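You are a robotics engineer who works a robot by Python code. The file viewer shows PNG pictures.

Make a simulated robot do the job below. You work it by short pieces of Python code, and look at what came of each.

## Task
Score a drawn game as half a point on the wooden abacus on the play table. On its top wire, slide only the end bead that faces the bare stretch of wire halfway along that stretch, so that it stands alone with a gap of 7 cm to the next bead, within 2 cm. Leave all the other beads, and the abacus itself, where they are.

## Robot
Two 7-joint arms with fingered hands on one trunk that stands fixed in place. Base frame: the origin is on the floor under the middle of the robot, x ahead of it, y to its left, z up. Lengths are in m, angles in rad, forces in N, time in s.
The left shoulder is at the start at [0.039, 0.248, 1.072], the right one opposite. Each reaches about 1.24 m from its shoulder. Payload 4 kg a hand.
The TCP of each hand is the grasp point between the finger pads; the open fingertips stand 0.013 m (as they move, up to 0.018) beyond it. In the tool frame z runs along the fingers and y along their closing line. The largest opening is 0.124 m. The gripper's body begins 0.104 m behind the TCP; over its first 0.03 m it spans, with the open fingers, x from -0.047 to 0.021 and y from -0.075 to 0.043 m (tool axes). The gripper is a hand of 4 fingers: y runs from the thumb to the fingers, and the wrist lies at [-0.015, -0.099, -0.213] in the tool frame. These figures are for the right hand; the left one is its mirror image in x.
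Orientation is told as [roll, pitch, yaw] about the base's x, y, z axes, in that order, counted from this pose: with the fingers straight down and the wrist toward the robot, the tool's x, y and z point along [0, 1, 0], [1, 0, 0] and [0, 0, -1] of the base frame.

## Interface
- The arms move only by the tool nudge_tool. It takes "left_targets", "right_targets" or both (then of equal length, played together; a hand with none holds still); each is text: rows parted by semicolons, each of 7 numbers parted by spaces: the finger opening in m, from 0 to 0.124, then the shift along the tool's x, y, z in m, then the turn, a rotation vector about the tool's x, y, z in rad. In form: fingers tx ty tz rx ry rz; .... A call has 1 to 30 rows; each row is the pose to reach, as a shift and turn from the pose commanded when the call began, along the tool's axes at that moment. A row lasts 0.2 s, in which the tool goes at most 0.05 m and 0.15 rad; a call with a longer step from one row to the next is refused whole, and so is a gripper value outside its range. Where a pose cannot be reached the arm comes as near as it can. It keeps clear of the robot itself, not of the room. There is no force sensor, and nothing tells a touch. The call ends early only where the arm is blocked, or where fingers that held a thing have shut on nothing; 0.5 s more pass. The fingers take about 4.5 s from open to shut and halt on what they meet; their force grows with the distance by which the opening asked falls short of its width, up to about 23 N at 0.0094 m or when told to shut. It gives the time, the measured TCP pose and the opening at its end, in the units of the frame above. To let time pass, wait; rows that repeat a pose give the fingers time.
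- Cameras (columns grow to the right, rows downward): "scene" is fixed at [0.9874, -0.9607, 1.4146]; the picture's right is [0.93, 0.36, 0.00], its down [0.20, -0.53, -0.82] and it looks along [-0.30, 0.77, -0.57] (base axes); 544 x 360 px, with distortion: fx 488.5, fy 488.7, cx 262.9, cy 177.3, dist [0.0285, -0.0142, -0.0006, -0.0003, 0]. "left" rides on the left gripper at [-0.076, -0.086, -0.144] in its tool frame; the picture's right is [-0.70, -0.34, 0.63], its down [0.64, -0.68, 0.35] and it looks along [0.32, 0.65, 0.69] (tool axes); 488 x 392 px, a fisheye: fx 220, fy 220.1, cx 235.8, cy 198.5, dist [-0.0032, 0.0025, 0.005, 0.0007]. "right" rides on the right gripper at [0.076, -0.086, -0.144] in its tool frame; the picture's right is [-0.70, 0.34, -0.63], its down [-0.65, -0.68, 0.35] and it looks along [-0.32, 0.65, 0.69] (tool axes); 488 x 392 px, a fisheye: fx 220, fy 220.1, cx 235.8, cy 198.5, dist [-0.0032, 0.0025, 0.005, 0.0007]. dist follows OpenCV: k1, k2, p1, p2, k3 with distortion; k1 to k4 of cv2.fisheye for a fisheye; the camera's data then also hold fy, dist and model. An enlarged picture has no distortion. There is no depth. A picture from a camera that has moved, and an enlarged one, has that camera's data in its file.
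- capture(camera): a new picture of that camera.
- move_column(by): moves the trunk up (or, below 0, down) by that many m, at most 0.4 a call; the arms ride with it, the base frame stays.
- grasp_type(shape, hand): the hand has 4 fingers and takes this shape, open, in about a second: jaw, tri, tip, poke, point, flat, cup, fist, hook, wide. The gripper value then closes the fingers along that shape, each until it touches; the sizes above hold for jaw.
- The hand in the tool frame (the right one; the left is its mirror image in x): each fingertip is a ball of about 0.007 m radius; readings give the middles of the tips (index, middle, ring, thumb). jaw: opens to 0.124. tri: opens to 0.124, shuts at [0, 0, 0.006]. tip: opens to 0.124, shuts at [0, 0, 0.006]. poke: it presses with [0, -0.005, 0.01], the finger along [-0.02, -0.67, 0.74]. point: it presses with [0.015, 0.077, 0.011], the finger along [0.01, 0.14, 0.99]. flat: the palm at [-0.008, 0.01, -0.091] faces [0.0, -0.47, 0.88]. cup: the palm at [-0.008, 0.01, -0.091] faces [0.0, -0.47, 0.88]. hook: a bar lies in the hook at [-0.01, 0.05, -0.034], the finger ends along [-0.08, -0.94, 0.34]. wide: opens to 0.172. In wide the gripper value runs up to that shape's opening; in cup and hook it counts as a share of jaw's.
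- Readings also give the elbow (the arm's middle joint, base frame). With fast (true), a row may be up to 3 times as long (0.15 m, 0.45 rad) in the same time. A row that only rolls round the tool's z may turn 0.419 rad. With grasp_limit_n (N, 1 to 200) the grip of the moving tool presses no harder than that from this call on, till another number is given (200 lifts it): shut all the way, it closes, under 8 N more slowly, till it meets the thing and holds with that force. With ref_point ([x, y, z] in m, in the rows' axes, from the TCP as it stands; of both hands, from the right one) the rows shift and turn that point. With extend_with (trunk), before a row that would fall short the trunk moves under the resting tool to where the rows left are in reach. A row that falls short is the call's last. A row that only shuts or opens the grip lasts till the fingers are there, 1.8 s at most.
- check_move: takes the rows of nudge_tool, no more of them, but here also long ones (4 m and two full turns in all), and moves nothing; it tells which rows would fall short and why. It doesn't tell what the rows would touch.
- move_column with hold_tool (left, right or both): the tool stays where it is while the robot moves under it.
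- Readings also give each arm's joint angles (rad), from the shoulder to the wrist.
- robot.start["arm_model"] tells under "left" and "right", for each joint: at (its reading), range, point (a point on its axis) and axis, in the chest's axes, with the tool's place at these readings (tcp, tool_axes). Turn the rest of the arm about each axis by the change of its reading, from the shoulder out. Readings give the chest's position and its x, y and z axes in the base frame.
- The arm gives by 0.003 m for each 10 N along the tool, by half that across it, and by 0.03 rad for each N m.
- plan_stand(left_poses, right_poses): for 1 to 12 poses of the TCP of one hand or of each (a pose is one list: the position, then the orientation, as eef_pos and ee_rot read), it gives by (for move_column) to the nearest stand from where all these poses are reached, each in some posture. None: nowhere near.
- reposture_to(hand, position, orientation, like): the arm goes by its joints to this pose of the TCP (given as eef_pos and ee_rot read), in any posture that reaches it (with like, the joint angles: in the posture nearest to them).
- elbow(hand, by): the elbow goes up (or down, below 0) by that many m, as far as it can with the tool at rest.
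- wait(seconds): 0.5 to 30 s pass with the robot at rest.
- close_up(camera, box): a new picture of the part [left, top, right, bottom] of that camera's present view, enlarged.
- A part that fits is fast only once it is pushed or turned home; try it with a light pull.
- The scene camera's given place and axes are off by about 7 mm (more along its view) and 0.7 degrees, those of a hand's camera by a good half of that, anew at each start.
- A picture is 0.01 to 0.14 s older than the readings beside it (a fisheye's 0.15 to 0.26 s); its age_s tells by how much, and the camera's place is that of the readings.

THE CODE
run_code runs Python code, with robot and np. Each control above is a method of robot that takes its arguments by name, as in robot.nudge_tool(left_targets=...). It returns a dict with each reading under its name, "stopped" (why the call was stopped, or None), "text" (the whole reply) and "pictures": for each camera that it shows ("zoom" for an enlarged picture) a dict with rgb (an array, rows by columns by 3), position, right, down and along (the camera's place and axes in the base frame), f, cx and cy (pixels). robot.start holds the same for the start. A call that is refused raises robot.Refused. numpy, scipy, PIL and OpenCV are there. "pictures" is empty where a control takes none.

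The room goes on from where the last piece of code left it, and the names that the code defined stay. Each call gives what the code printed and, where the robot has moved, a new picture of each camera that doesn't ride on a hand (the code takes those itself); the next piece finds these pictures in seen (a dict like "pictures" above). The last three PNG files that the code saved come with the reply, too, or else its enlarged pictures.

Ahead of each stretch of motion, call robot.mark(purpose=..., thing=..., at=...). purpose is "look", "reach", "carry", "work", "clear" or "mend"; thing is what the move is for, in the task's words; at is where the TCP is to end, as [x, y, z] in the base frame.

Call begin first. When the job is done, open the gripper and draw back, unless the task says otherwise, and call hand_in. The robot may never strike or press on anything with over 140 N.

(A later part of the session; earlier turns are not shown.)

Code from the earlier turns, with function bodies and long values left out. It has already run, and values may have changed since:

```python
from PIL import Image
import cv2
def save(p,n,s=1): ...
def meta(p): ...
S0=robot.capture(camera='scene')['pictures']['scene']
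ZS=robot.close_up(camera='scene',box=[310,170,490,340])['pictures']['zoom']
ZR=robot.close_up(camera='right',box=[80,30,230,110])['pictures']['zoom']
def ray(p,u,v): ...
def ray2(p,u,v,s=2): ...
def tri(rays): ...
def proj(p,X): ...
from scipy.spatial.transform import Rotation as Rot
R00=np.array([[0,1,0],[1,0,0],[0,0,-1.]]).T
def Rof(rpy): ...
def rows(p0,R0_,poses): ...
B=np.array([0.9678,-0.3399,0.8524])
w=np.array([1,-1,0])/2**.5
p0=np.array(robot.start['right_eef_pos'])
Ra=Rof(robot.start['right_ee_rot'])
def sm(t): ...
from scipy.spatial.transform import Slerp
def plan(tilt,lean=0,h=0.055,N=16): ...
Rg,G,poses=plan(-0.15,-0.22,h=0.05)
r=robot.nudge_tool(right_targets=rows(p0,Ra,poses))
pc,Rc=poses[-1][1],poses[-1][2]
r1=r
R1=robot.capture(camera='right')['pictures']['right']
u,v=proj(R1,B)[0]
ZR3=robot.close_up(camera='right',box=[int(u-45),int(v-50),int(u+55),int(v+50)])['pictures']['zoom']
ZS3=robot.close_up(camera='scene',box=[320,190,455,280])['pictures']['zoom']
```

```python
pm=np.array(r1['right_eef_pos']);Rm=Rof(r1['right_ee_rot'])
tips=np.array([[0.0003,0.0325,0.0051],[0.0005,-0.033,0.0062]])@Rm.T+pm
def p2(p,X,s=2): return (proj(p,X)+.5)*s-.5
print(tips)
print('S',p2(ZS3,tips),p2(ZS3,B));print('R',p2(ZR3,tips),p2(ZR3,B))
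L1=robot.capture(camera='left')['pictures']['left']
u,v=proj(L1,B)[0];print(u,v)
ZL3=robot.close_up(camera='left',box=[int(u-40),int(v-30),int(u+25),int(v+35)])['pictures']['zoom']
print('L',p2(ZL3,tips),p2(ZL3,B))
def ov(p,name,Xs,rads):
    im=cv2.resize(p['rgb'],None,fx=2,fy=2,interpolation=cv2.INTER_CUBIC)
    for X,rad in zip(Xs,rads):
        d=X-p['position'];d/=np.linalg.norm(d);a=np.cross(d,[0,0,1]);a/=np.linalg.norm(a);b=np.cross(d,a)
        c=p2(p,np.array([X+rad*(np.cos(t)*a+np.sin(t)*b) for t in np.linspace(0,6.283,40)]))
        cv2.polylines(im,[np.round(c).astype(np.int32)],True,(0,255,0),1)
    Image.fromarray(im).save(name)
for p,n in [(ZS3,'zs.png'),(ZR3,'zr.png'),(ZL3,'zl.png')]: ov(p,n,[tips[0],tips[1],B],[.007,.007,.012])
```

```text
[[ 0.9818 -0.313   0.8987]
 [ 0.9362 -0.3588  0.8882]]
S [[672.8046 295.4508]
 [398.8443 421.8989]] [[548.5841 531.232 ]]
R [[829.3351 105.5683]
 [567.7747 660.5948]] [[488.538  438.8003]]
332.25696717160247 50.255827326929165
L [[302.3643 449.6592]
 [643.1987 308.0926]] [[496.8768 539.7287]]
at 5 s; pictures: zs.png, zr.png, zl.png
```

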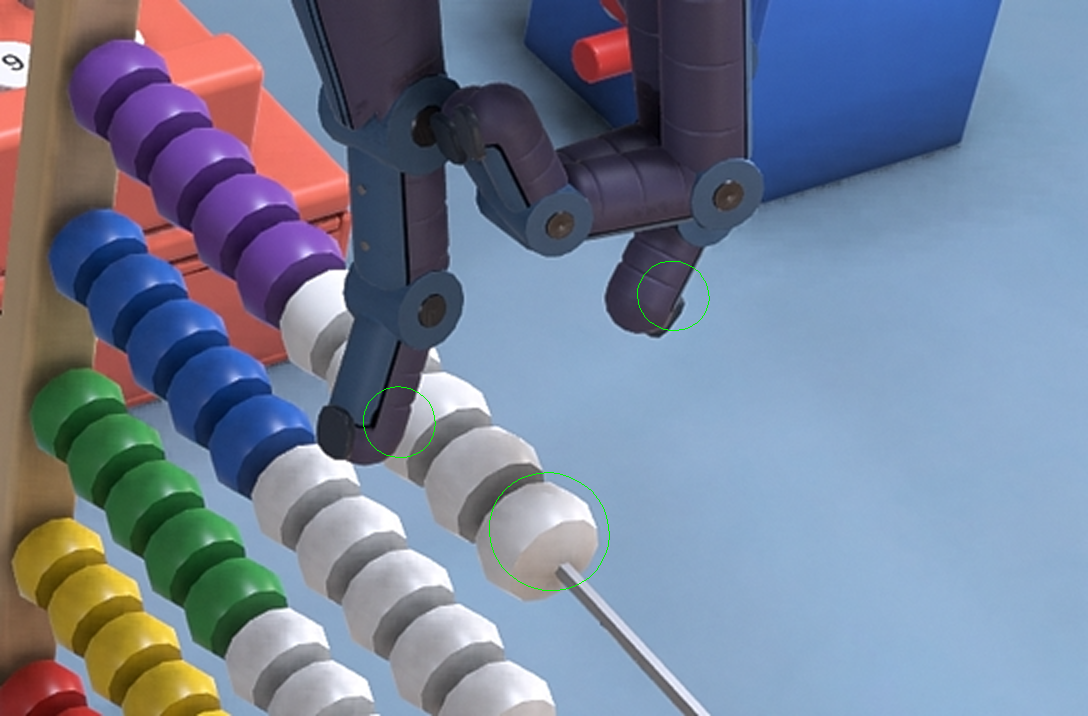

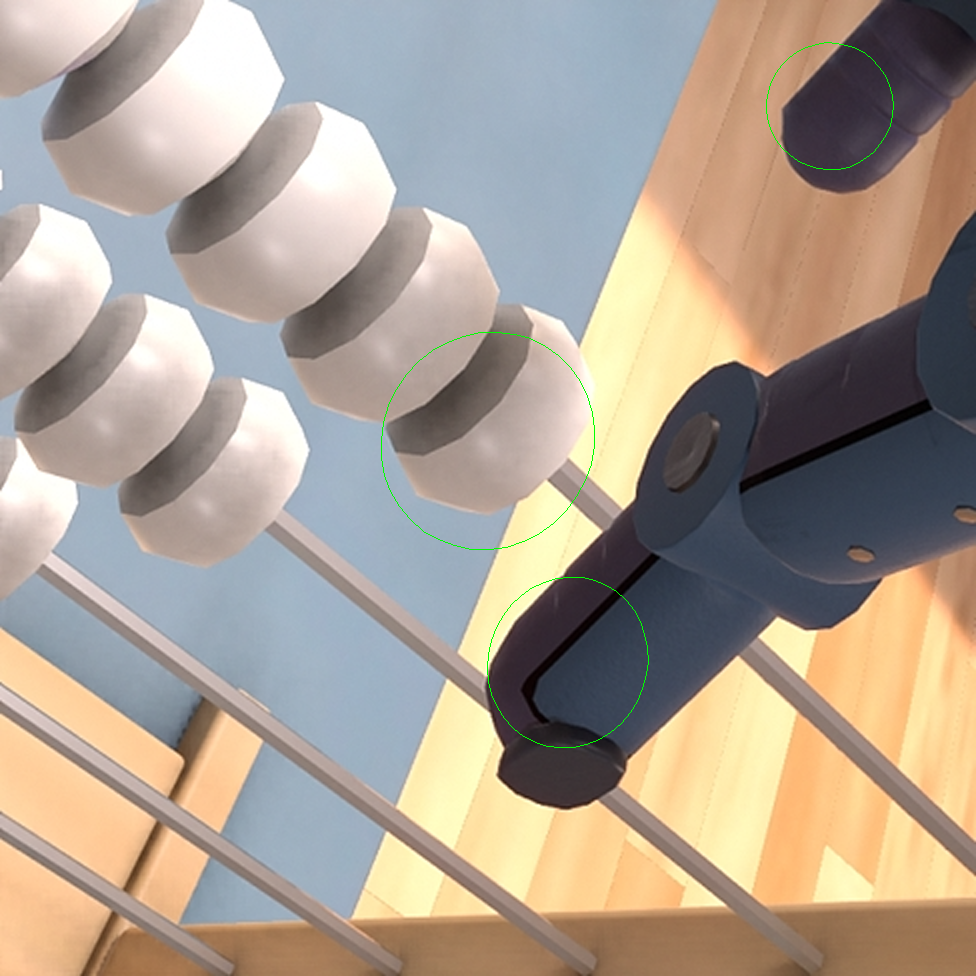

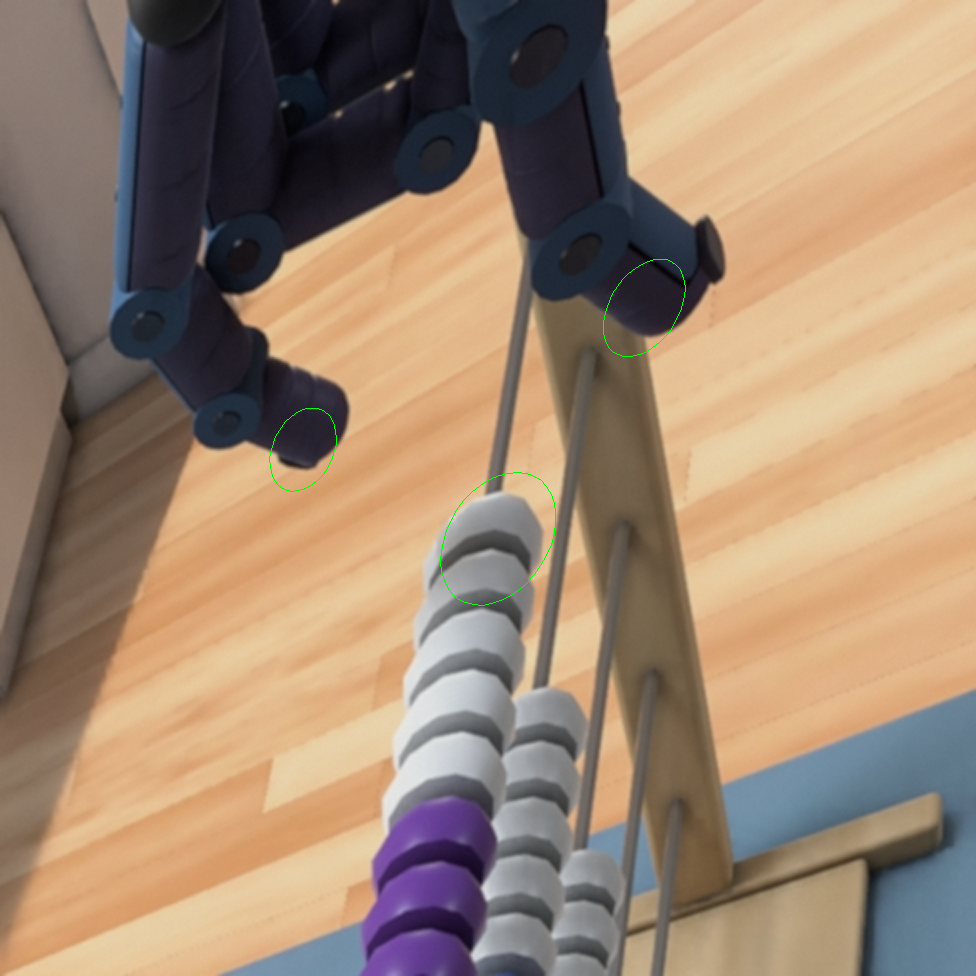

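```python
obs=[(ZS3,[(641,298),(368,428)],(536,541)),(ZR3,[(845,129),(566,690)],(491,408)),(ZL3,[(315,424),(665,289)],(484,556))]
T=[tri([ray2(p,*t[i]) for p,t,b in obs]) for i in range(2)];print(T,tips)
Bb=tri([ray2(p,*b) for p,t,b in obs]);print(Bb)
off=np.mean([T[i][0]-tips[i] for i in range(2)],0);print('off',off,Bb[0]-off)
rs=[]
for p,t,b in obs:
    d=(p2(p,tips)-np.array(t)).mean(0);rs.append(ray2(p,*(np.array(b)+d)))
B2,res=tri(rs);print(B2,res,'tool',Rm.T@(B2-pm))
for c in [(0,1),(0,2),(1,2)]:
    X,e=tri([rs[i] for i in c]);print(c,X,e,Rm.T@(X-pm))
print(Rm.T@(B-pm))
```

```text
[(array([ 0.9775, -0.3166,  0.9017]), [0.0026, 0.0009, 0.0017]), (array([ 0.9323, -0.3615,  0.8893]), [0.0023, 0.0015, 0.0008])] [[ 0.9818 -0.313   0.8987]
 [ 0.9362 -0.3588  0.8882]]
(array([ 0.968 , -0.3377,  0.8506]), [0.0036, 0.0023, 0.0013])
off [-0.0041 -0.0031  0.0021] [ 0.9721 -0.3345  0.8485]
[ 0.9722 -0.3339  0.8479] [0.001, 0.001, 0.0002] tool [0.0028 0.0038 0.0529]
(0, 1) [ 0.9721 -0.3341  0.848 ] [0.001, 0.001] [0.0027 0.0037 0.0527]
(0, 2) [ 0.9719 -0.3341  0.8475] [0.0006, 0.0006] [0.0029 0.0035 0.0532]
(1, 2) [ 0.9726 -0.3337  0.8481] [0.0004, 0.0004] [0.0027 0.0043 0.0527]
[ 0.0005 -0.0028  0.0477]
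at 5 s; pictures: none, as the robot has not moved
```

```python
d=Rm.T@(B2-pm)-np.array([0.0004,0,0.0058])
print(d)
robot.mark(purpose='reach',thing='end bead on the top wire of the abacus',at=[float(x) for x in pm+Rm@d])
n=5;rw=[]
for i in range(1,n+1):
    s=sm(i/n);s2=sm(min(1,i/(n-1)))
    rw.append(f'{0.05-0.01*i/n:.4f} {d[0]*s2:.5f} {d[1]*s2:.5f} {d[2]*s:.5f} 0 0 0')
r2=robot.nudge_tool(right_targets='; '.join(rw));print(r2['text'])
def look(r,X):
    pm=np.array(r['right_eef_pos']);Rm=Rof(r['right_ee_rot'])
    ft=np.array(r['right_fingertips'])[[0,3]];tips=ft@Rm.T+pm
    Rr=robot.capture(camera='right')['pictures']['right'];u,v=proj(Rr,X)[0]
    zr=robot.close_up(camera='right',box=[int(u-50),int(v-50),int(u+50),int(v+50)])['pictures']['zoom']
    Ll=robot.capture(camera='left')['pictures']['left'];u,v=proj(Ll,X)[0]
    zl=robot.close_up(camera='left',box=[int(u-28),int(v-30),int(u+28),int(v+26)])['pictures']['zoom']
    u,v=proj(S0,X)[0]
    zs=robot.close_up(camera='scene',box=[int(u-60),int(v-45),int(u+60),int(v+35)])['pictures']['zoom']
    for p,n in [(zs,'zs.png'),(zr,'zr.png'),(zl,'zl.png')]:
        ov(p,n,[tips[0],tips[1],X],[.007,.007,.012]);print(n,p2(p,tips),p2(p,X))
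    return pm,Rm,tips,zs,zr,zl
K2=look(r2,B2)
```

```text
[0.0024 0.0038 0.0471]
time_s: 6.7
left_eef_pos: [0.6708, -0.0308, 0.9824]
left_ee_rot: [0.002, 0.0, 0.0]
left_gripper_width: 0.1235
left_shape: jaw
left_fingertips: [[-0.0075, 0.0693, 0.0052], [0.0088, 0.0687, 0.0053], [0.0264, 0.0699, 0.0001], [-0.0003, -0.0697, 0.0008]]
left_joint angles: [1.386, 0.325, -0.949, 1.979, 0.74, -2.0, 1.161]
left_elbow: [0.5223, 0.388, 0.9284]
right_eef_pos: [0.969, -0.3333, 0.8531]
right_ee_rot: [-0.219, -0.144, 0.786]
right_gripper_width: 0.0417
right_shape: tip
right_fingertips: [[0.001, 0.0265, 0.0043], [-0.0073, -0.0058, -0.0581], [-0.0246, -0.0107, -0.0679], [0.0011, -0.0284, 0.0066]]
right_joint angles: [-1.11, 2.412, 0.955, 1.312, 2.07, -0.454, -0.497]
right_elbow: [0.4336, -0.5722, 1.1793]
right joints allow a turn about the tool's z of: [0.175, -0.873]
trunk travel left (down, up): [-0.234, 0.243]
chest position: [-0.0052, -0.0011, 1.0778]
chest axes: [[0.9906, 0.0002, -0.1367], [0.0, 1.0, 0.0014], [0.1367, -0.0014, 0.9906]]
zs.png [[658.4134 337.4372]
 [409.6406 462.2116]] [[552.2642 403.5722]]
zr.png [[598.1397 226.7966]
 [354.8558 722.6362]] [[512.1439 449.8696]]
zl.png [[284.5862 654.2996]
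 [575.4771 558.2923]] [[415.1699 602.8902]]
at 7 s; pictures: scene, zs.png, zr.png, zl.png
```

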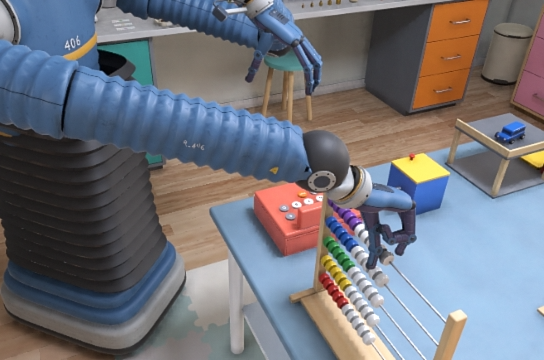

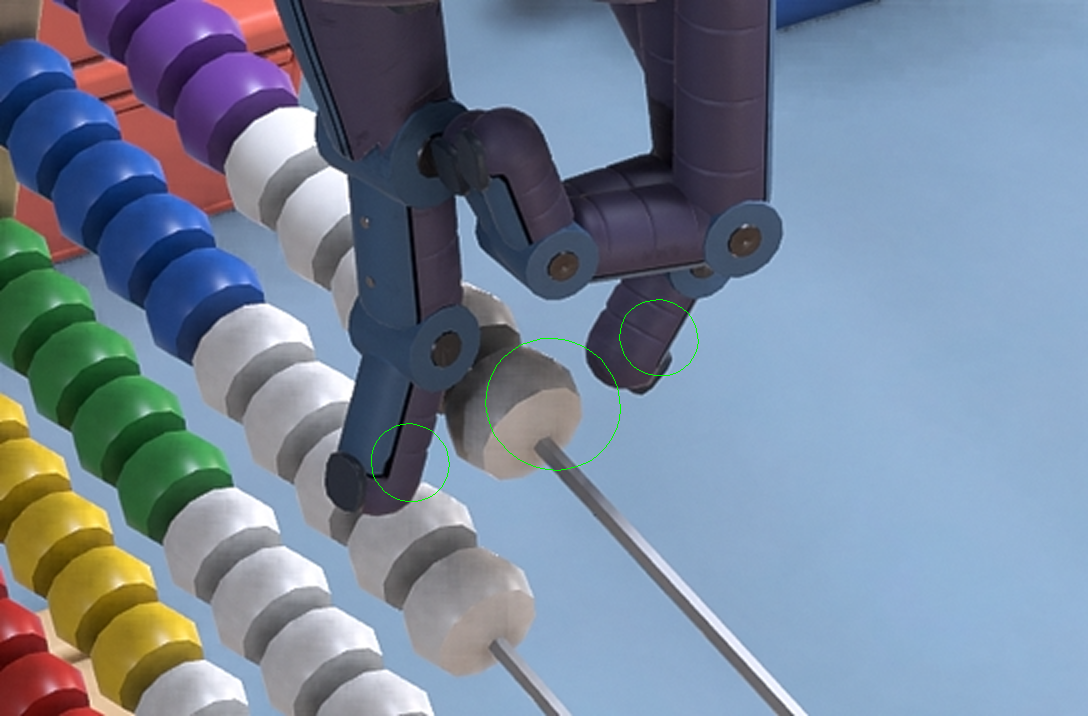

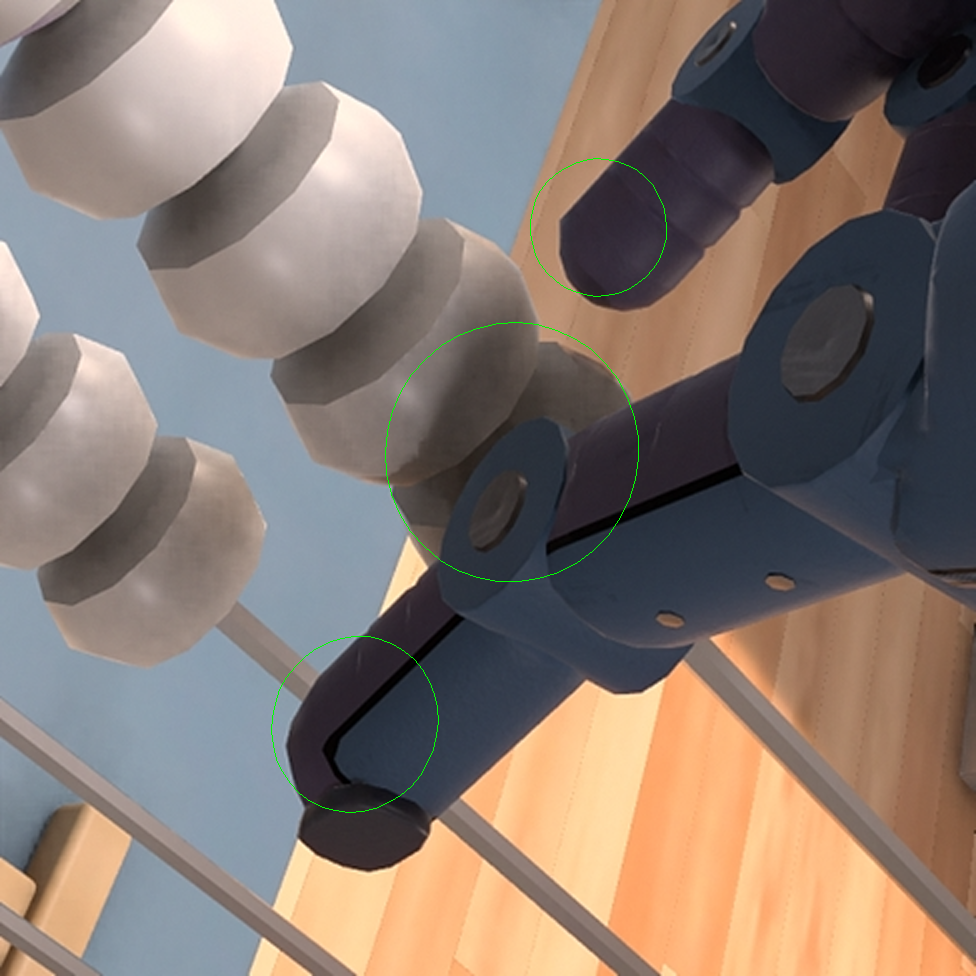

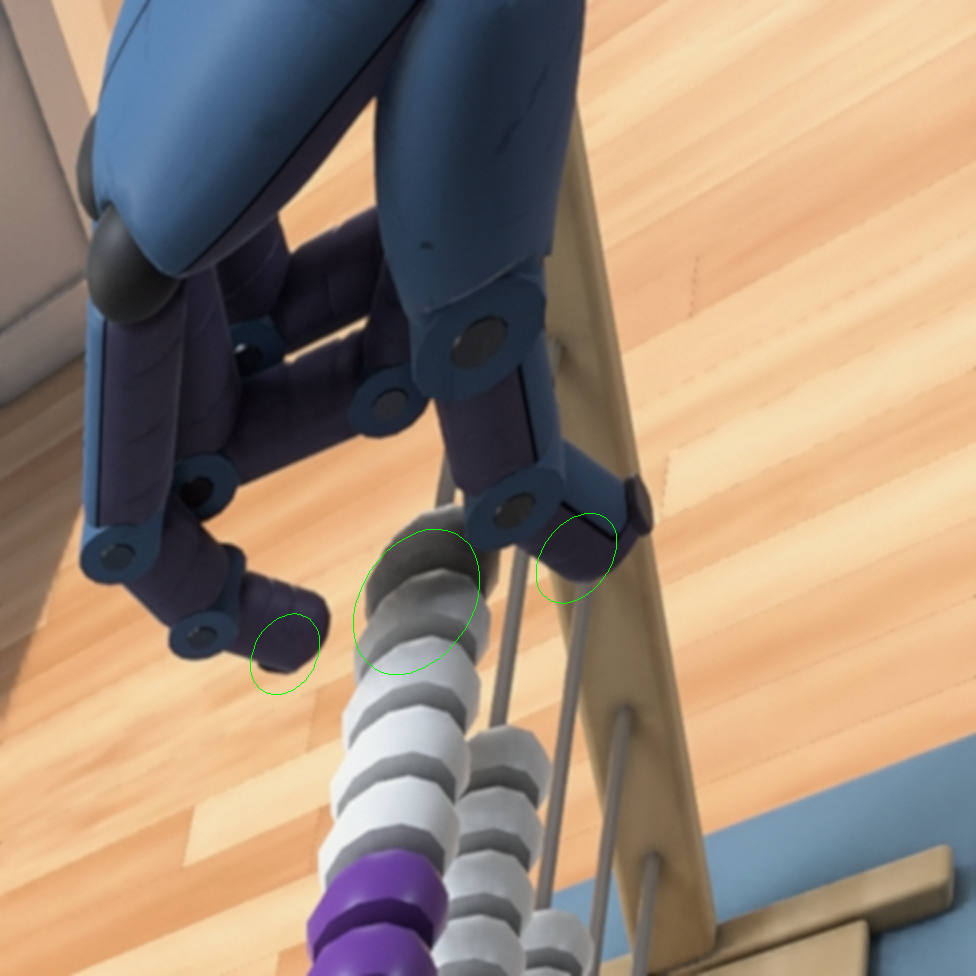

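```python
pm2,Rm2,tips2,zs,zr,zl=K2
obs=[(zs,[(624,350),(378,475)],(514,413)),(zr,[(626,243),(366,750)],(517,465)),(zl,[(297,630),(598,539)],(432,578))]
rs=[]
for p,t,b in obs:
    dd=(p2(p,tips2)-np.array(t)).mean(0);rs.append(ray2(p,*(np.array(b)+dd)))
B3,res=tri(rs);print(B3,res,'tool',Rm2.T@(B3-pm2),'tipsmid',Rm2.T@(tips2.mean(0)-pm2))
# wire direction
a=tri([ray2(ZS,267,131),ray2(ZR,248,441),ray2(R1,158,251)]);b=tri([ray2(ZS,489,370),ray2(ZR,660,622),ray2(ZR3,491,408)])
print(a,b,(b[0]-a[0])/np.linalg.norm(b[0]-a[0]),np.linalg.norm(b[0]-a[0])/9)
```

```text
[ 0.9711 -0.3334  0.8482] [0.0002, 0.0009, 0.001] tool [-0.0004  0.0007  0.0053] tipsmid [ 0.001  -0.0009  0.0055]
(array([ 0.8512, -0.225 ,  0.8539]), [0.0032, 0.0019, 0.0047]) (array([ 0.9677, -0.3389,  0.8515]), [0.0027, 0.0011, 0.0028]) [ 0.7152 -0.6988 -0.0144] 0.018104089205240804
at 7 s; pictures: none, as the robot has not moved
```

```python
d=np.array([-0.0008,0.0012,-0.0003])
robot.mark(purpose='reach',thing='end bead on the top wire of the abacus',at=[float(x) for x in pm2+Rm2@d])
r3=robot.nudge_tool(right_targets=f'0.036 {d[0]} {d[1]} {d[2]} 0 0 0; 0.016 {d[0]} {d[1]} {d[2]} 0 0 0',grasp_limit_n=4);print(r3['text'])
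K3=look(r3,B3)
```

```text
time_s: 8.4
left_eef_pos: [0.67, -0.0306, 0.9807]
left_ee_rot: [0.002, 0.0, 0.0]
left_gripper_width: 0.1235
left_shape: jaw
left_fingertips: [[-0.0075, 0.0693, 0.0052], [0.0088, 0.0687, 0.0053], [0.0264, 0.0699, 0.0001], [-0.0003, -0.0697, 0.0008]]
left_joint angles: [1.386, 0.325, -0.949, 1.981, 0.74, -2.002, 1.162]
left_elbow: [0.5192, 0.3875, 0.9305]
right_eef_pos: [0.9718, -0.3342, 0.8544]
right_ee_rot: [-0.22, -0.144, 0.786]
right_gripper_width: 0.0233
right_shape: tip
right_fingertips: [[-0.0009, 0.014, 0.0042], [-0.0079, -0.0066, -0.0611], [-0.024, -0.0092, -0.0738], [0.0011, -0.0221, 0.0072]]
right_joint angles: [-1.114, 2.414, 0.96, 1.306, 2.073, -0.459, -0.504]
right_elbow: [0.4343, -0.5721, 1.1791]
right joints allow a turn about the tool's z of: [0.175, -0.873]
trunk travel left (down, up): [-0.234, 0.243]
chest position: [-0.0052, -0.0011, 1.0777]
chest axes: [[0.9906, 0.0002, -0.1367], [0.0, 1.0, 0.0014], [0.1367, -0.0014, 0.9906]]
zs.png [[624.1782 378.2406]
 [454.5167 462.2763]] [[547.1023 407.7802]]
zr.png [[605.3217 344.0631]
 [418.8076 665.3742]] [[513.0203 452.1207]]
zl.png [[339.5035 610.351 ]
 [531.2972 560.1566]] [[414.9296 602.5387]]
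at 8 s; pictures: scene, zs.png, zr.png, zl.png
```

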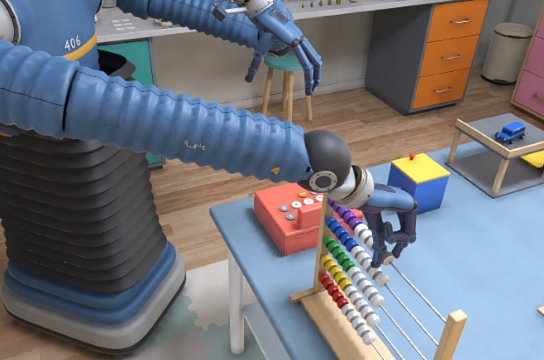

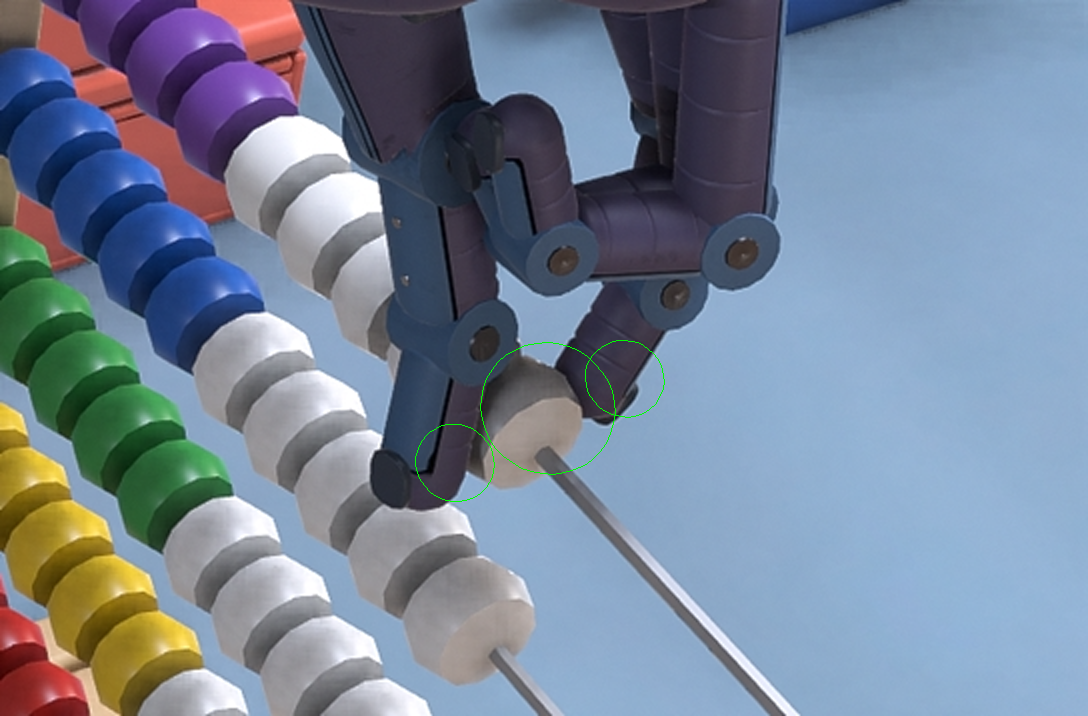

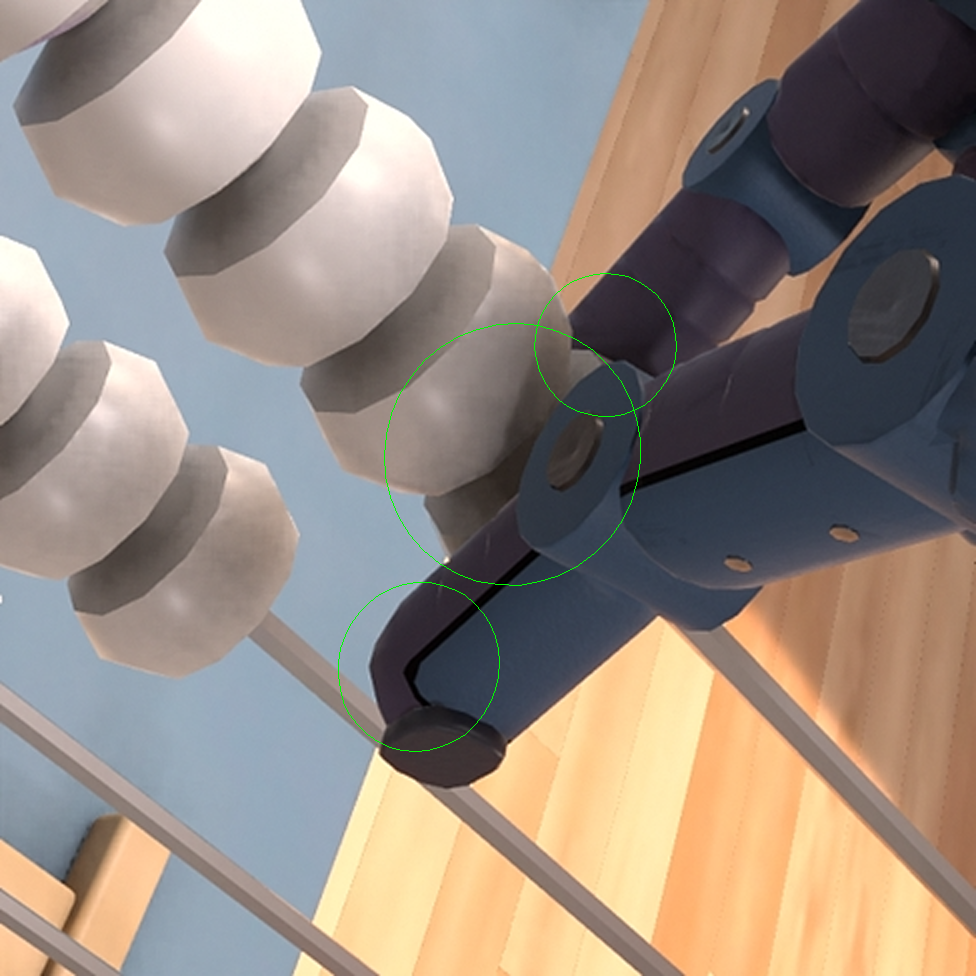

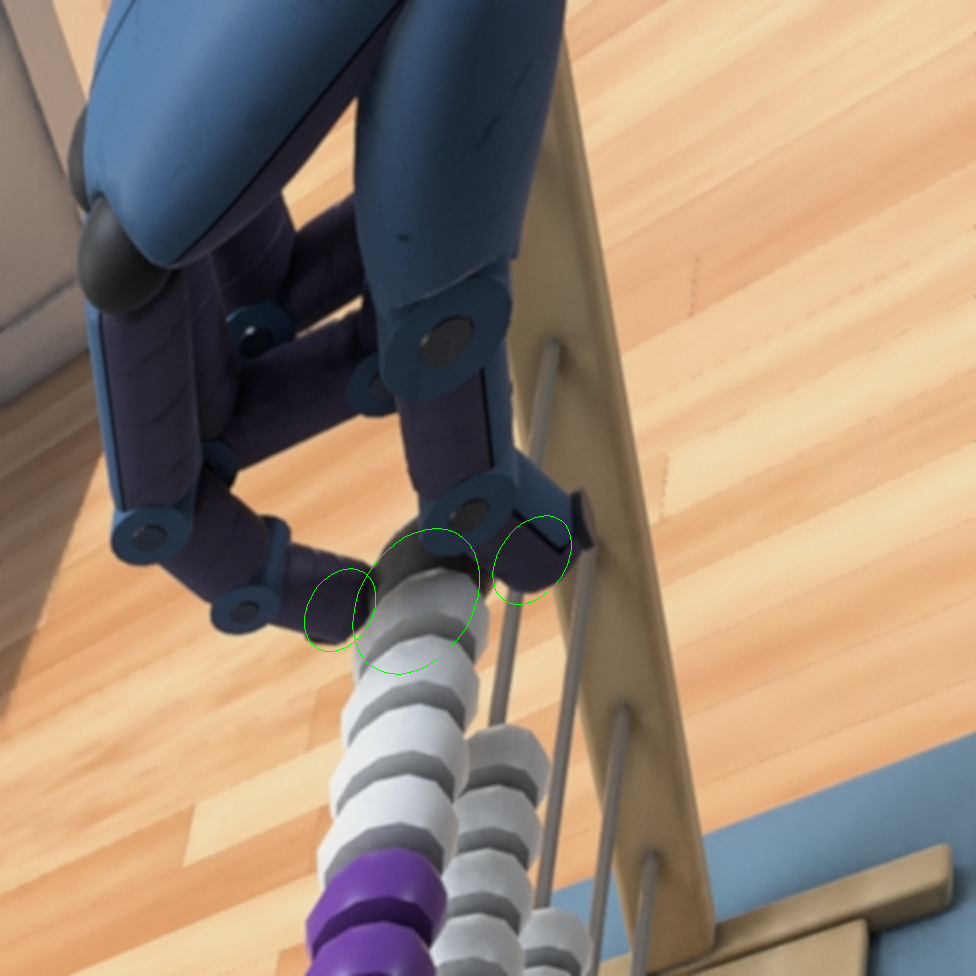

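```python
pm3,Rm3=K3[0],K3[1]
w2=np.array([0.709,-0.705,0]);w2/=np.linalg.norm(w2)
d=Rm3.T@(0.070*w2)
robot.mark(purpose='work',thing='end bead on the top wire of the abacus',at=[float(x) for x in pm3+0.07*w2])
n=9
r4=robot.nudge_tool(right_targets='; '.join('0.016 '+' '.join(f'{x:.5f}' for x in d*sm(i/n))+' 0 0 0' for i in range(1,n+1)));print(r4['text'])
K4=look(r4,B3+0.07*w2)
ZS4=robot.close_up(camera='scene',box=[310,170,490,340])['pictures']['zoom'];save(ZS4,'zs.png',2)
R4=robot.capture(camera='right')['pictures']['right'];save(R4,'zr.png',2)
```

```text
time_s: 10.7
left_eef_pos: [0.67, -0.0306, 0.9807]
left_ee_rot: [0.002, 0.0, 0.0]
left_gripper_width: 0.1235
left_shape: jaw
left_fingertips: [[-0.0075, 0.0693, 0.0052], [0.0088, 0.0687, 0.0053], [0.0264, 0.0699, 0.0001], [-0.0003, -0.0697, 0.0008]]
left_joint angles: [1.384, 0.326, -0.951, 1.981, 0.74, -2.0, 1.162]
left_elbow: [0.5204, 0.3861, 0.9313]
right_eef_pos: [1.0211, -0.3831, 0.8549]
right_ee_rot: [-0.219, -0.144, 0.786]
right_gripper_width: 0.0228
right_shape: tip
right_fingertips: [[-0.0009, 0.014, 0.0042], [-0.0077, -0.0065, -0.0649], [-0.023, -0.0082, -0.0756], [0.0011, -0.0205, 0.006]]
right_joint angles: [-1.18, 2.466, 0.986, 1.07, 2.332, -0.541, -0.803]
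right_elbow: [0.4567, -0.5518, 1.1583]
right joints allow a turn about the tool's z of: [0.349, -0.349]
trunk travel left (down, up): [-0.234, 0.243]
chest position: [-0.0059, -0.001, 1.0791]
chest axes: [[0.9908, 0.0002, -0.1356], [0.0, 1.0, 0.0013], [0.1356, -0.0013, 0.9908]]
zs.png [[633.3647 373.0041]
 [460.959  455.6993]] [[552.1839 409.0554]]
zr.png [[599.206  338.8784]
 [430.4537 641.1063]] [[507.1032 451.9696]]
zl.png [[352.6082 624.5246]
 [505.6708 571.9617]] [[417.0125 614.4821]]
at 11 s; pictures: scene, zl.png, zs.png, zr.png
```

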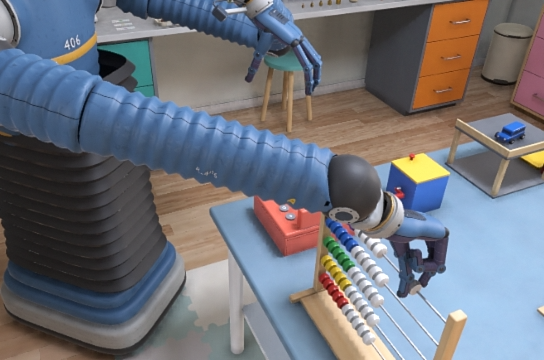

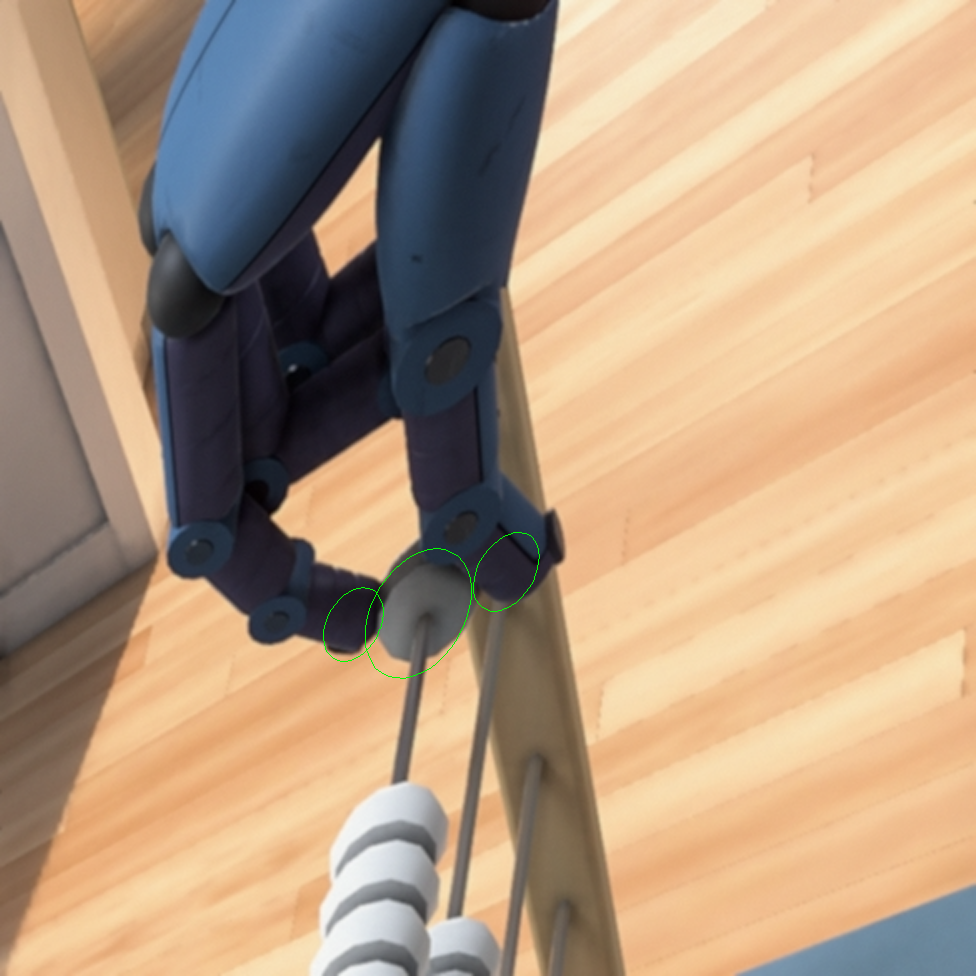

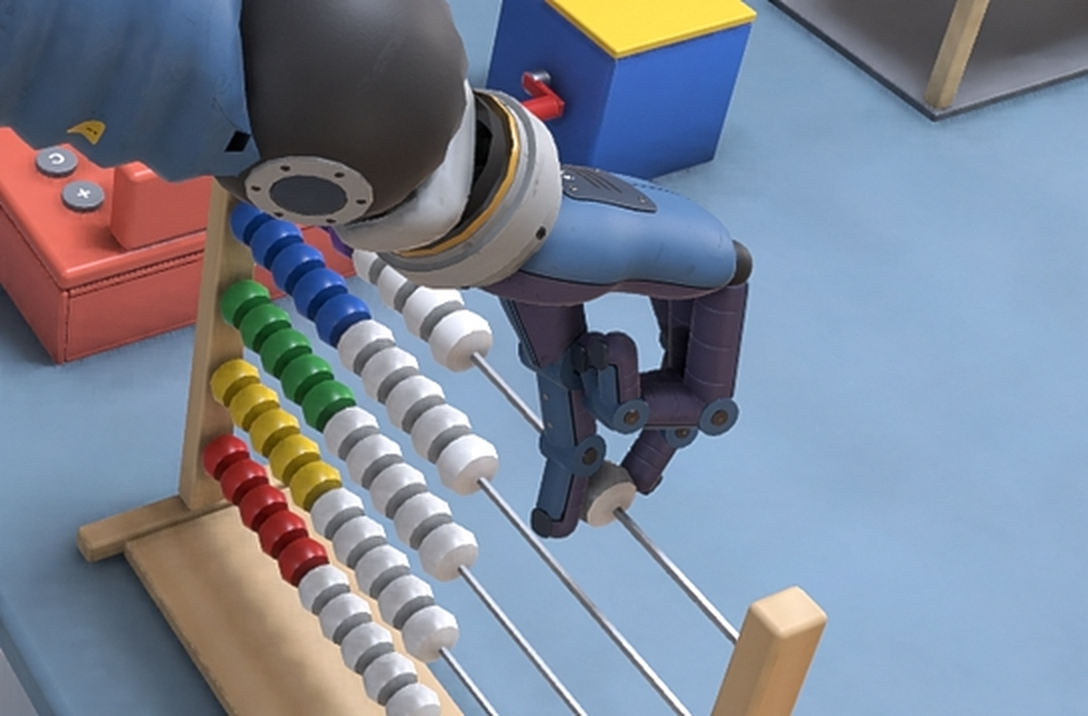

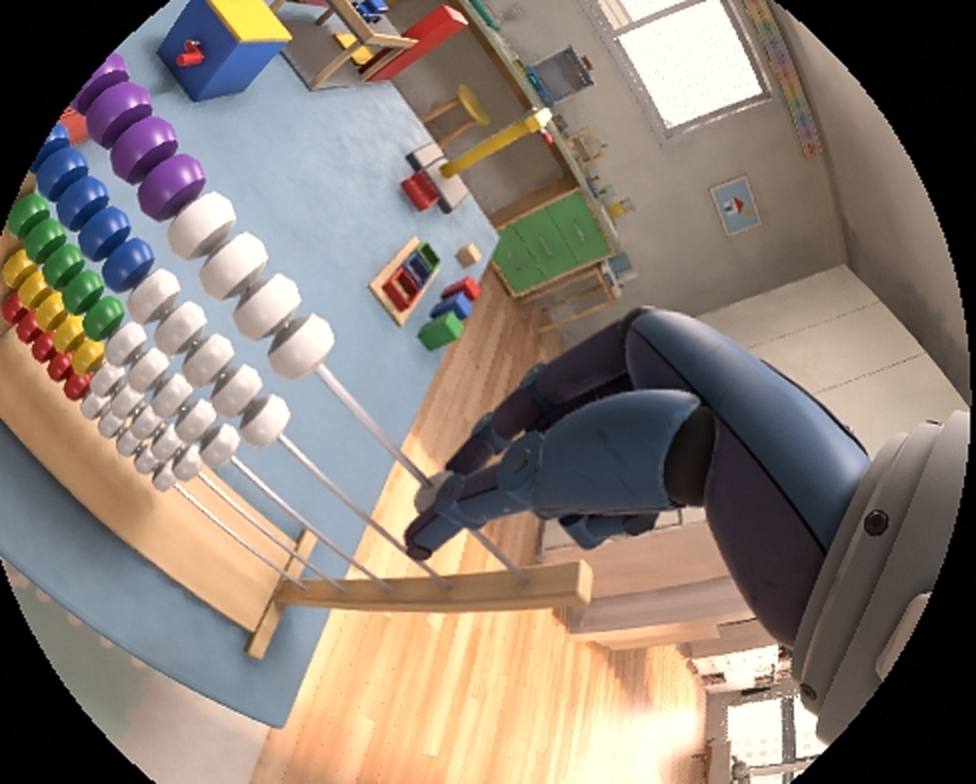

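```python
def along(p,u,v):
    o,dv=ray2(p,u,v);return np.linalg.lstsq(np.c_[w2,-dv],o-B,rcond=None)[0][0]
s9=along(ZS4,475,358);s10o=along(ZS,503,388);s10=along(ZS4,619,513)
print(s9,s10o,s10,'moved',s10-s10o,'pitch',s10o-s9)
pm4,Rm4=K4[0],K4[1]
end=np.array([-0.085,0.0,0.15])
n=8;rw=['0.045 0 0 0 0 0 0']
for i in range(1,n+1):
    s=sm(i/n);c=-0.08*Rm4[:,2];p=2*s*(1-s)*c+s*s*end
    rw.append(f'{0.045+0.04*i/n:.4f} '+' '.join(f'{x:.5f}' for x in Rm4.T@p)+' 0 0 0')
back='; '.join(rw);print(back)
print(robot.check_move(right_targets=back)['text'])
```

```text
-0.008611748280134167 0.009528802617203043 0.07879436944273215 moved 0.0692655668255291 pitch 0.01814055089733721
0.045 0 0 0 0 0 0; 0.0500 0.00005 -0.00007 -0.00689 0 0 0; 0.0550 0.00060 -0.00093 -0.02516 0 0 0; 0.0600 0.00246 -0.00380 -0.05126 0 0 0; 0.0650 0.00615 -0.00948 -0.08160 0 0 0; 0.0700 0.01149 -0.01772 -0.11236 0 0 0; 0.0750 0.01750 -0.02700 -0.13954 0 0 0; 0.0800 0.02251 -0.03473 -0.15897 0 0 0; 0.0850 0.02458 -0.03792 -0.16638 0 0 0
every row is in reach
right fingertips at the last pose, as now bent (base frame): [[0.947, -0.374, 1.003], [0.92, -0.39, 1.068], [0.927, -0.402, 1.082], [0.922, -0.397, 0.994]]
at 11 s; pictures: scene
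```

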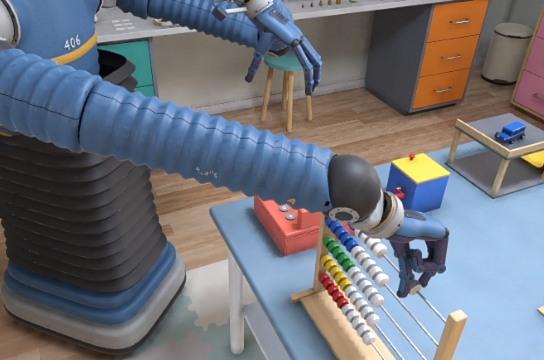

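```python
robot.mark(purpose='clear',thing='end bead on the top wire of the abacus',at=[float(x) for x in pm4+end])
r5=robot.nudge_tool(right_targets=back);print(r5['text'])
ZS5=robot.close_up(camera='scene',box=[310,170,490,340])['pictures']['zoom'];save(ZS5,'zs.png',2)
R5=robot.capture(camera='right')['pictures']['right'];save(R5,'zr.png',2)
Image.fromarray(np.clip(3*np.abs(ZS5['rgb'].astype(int)-ZS['rgb']),0,255).astype(np.uint8)).save('diff.png')
```

```text
time_s: 13.9
left_eef_pos: [0.6701, -0.0307, 0.9805]
left_ee_rot: [0.002, 0.0, 0.0]
left_gripper_width: 0.1235
left_shape: jaw
left_fingertips: [[-0.0075, 0.0693, 0.0052], [0.0088, 0.0687, 0.0053], [0.0264, 0.0699, 0.0001], [-0.0003, -0.0697, 0.0008]]
left_joint angles: [1.386, 0.325, -0.949, 1.979, 0.74, -2.0, 1.161]
left_elbow: [0.5196, 0.3838, 0.9292]
right_eef_pos: [0.936, -0.3849, 1.0047]
right_ee_rot: [-0.22, -0.146, 0.786]
right_gripper_width: 0.085
right_shape: tip
right_fingertips: [[-0.0008, 0.049, 0.0048], [-0.0082, -0.0072, -0.0569], [-0.0242, -0.0115, -0.0671], [0.0006, -0.0498, 0.0039]]
right_joint angles: [-0.846, 2.354, 0.843, 1.36, 2.241, -0.597, -0.588]
right_elbow: [0.3752, -0.5973, 1.2634]
right joints allow a turn about the tool's z of: [0.349, -1.396]
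trunk travel left (down, up): [-0.234, 0.243]
chest position: [-0.0053, -0.002, 1.0779]
chest axes: [[0.9907, 0.0003, -0.1361], [-0.0001, 1.0, 0.0016], [0.1361, -0.0015, 0.9907]]
at 14 s; pictures: scene, zs.png, zr.png, diff.png
```

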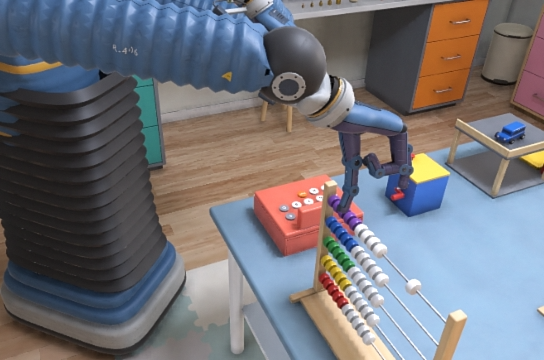

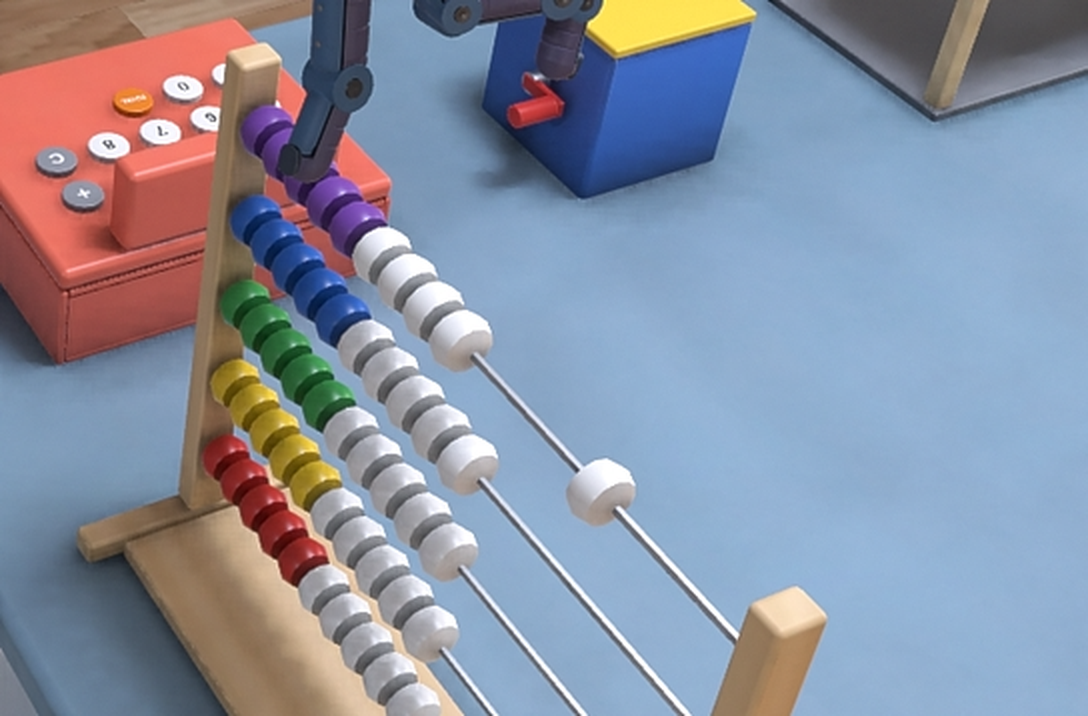

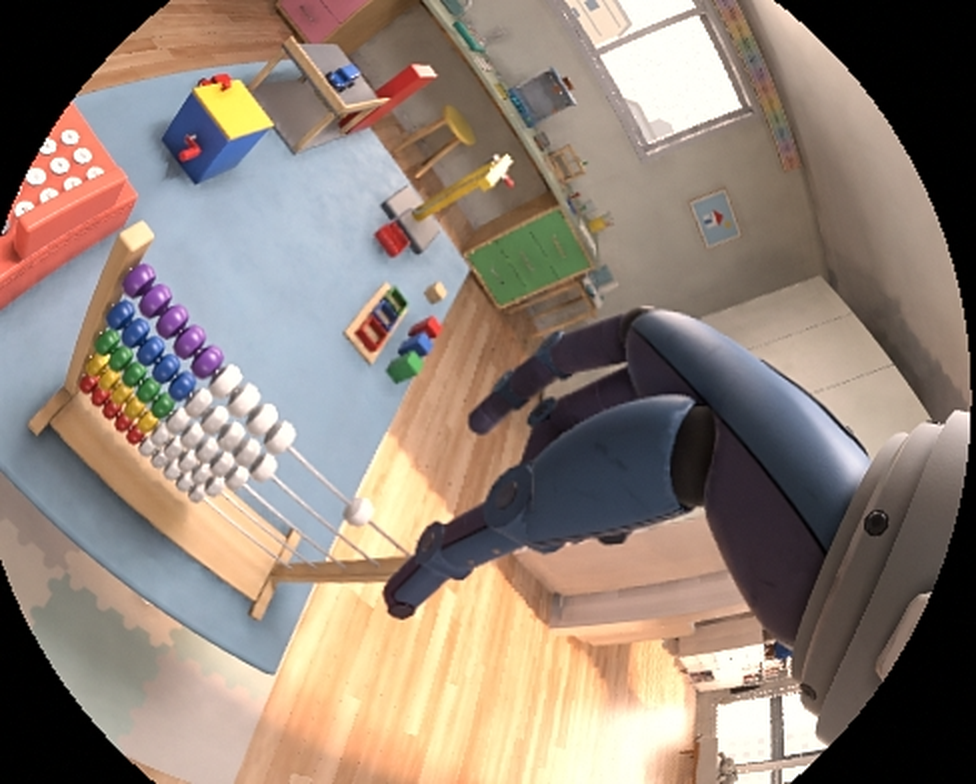

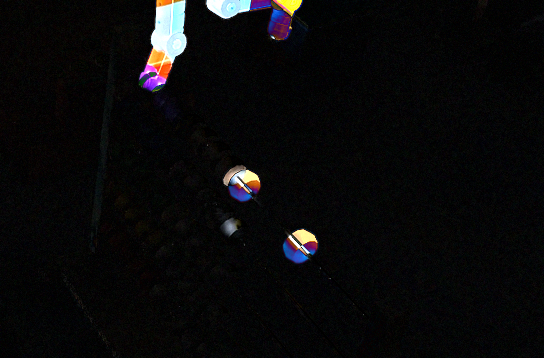

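```python
print('scene gap',along(ZS5,617,511)-along(ZS5,475,358)-0.018)
print('hand cam gap',along(R5,358,511)-along(R5,280,435)-0.018)
```

```text
scene gap 0.06833323424136736
hand cam gap 0.06730070030370398
at 14 s; pictures: none, as the robot has not moved
```

Request:
hand_in()

```text
Handed in.
```

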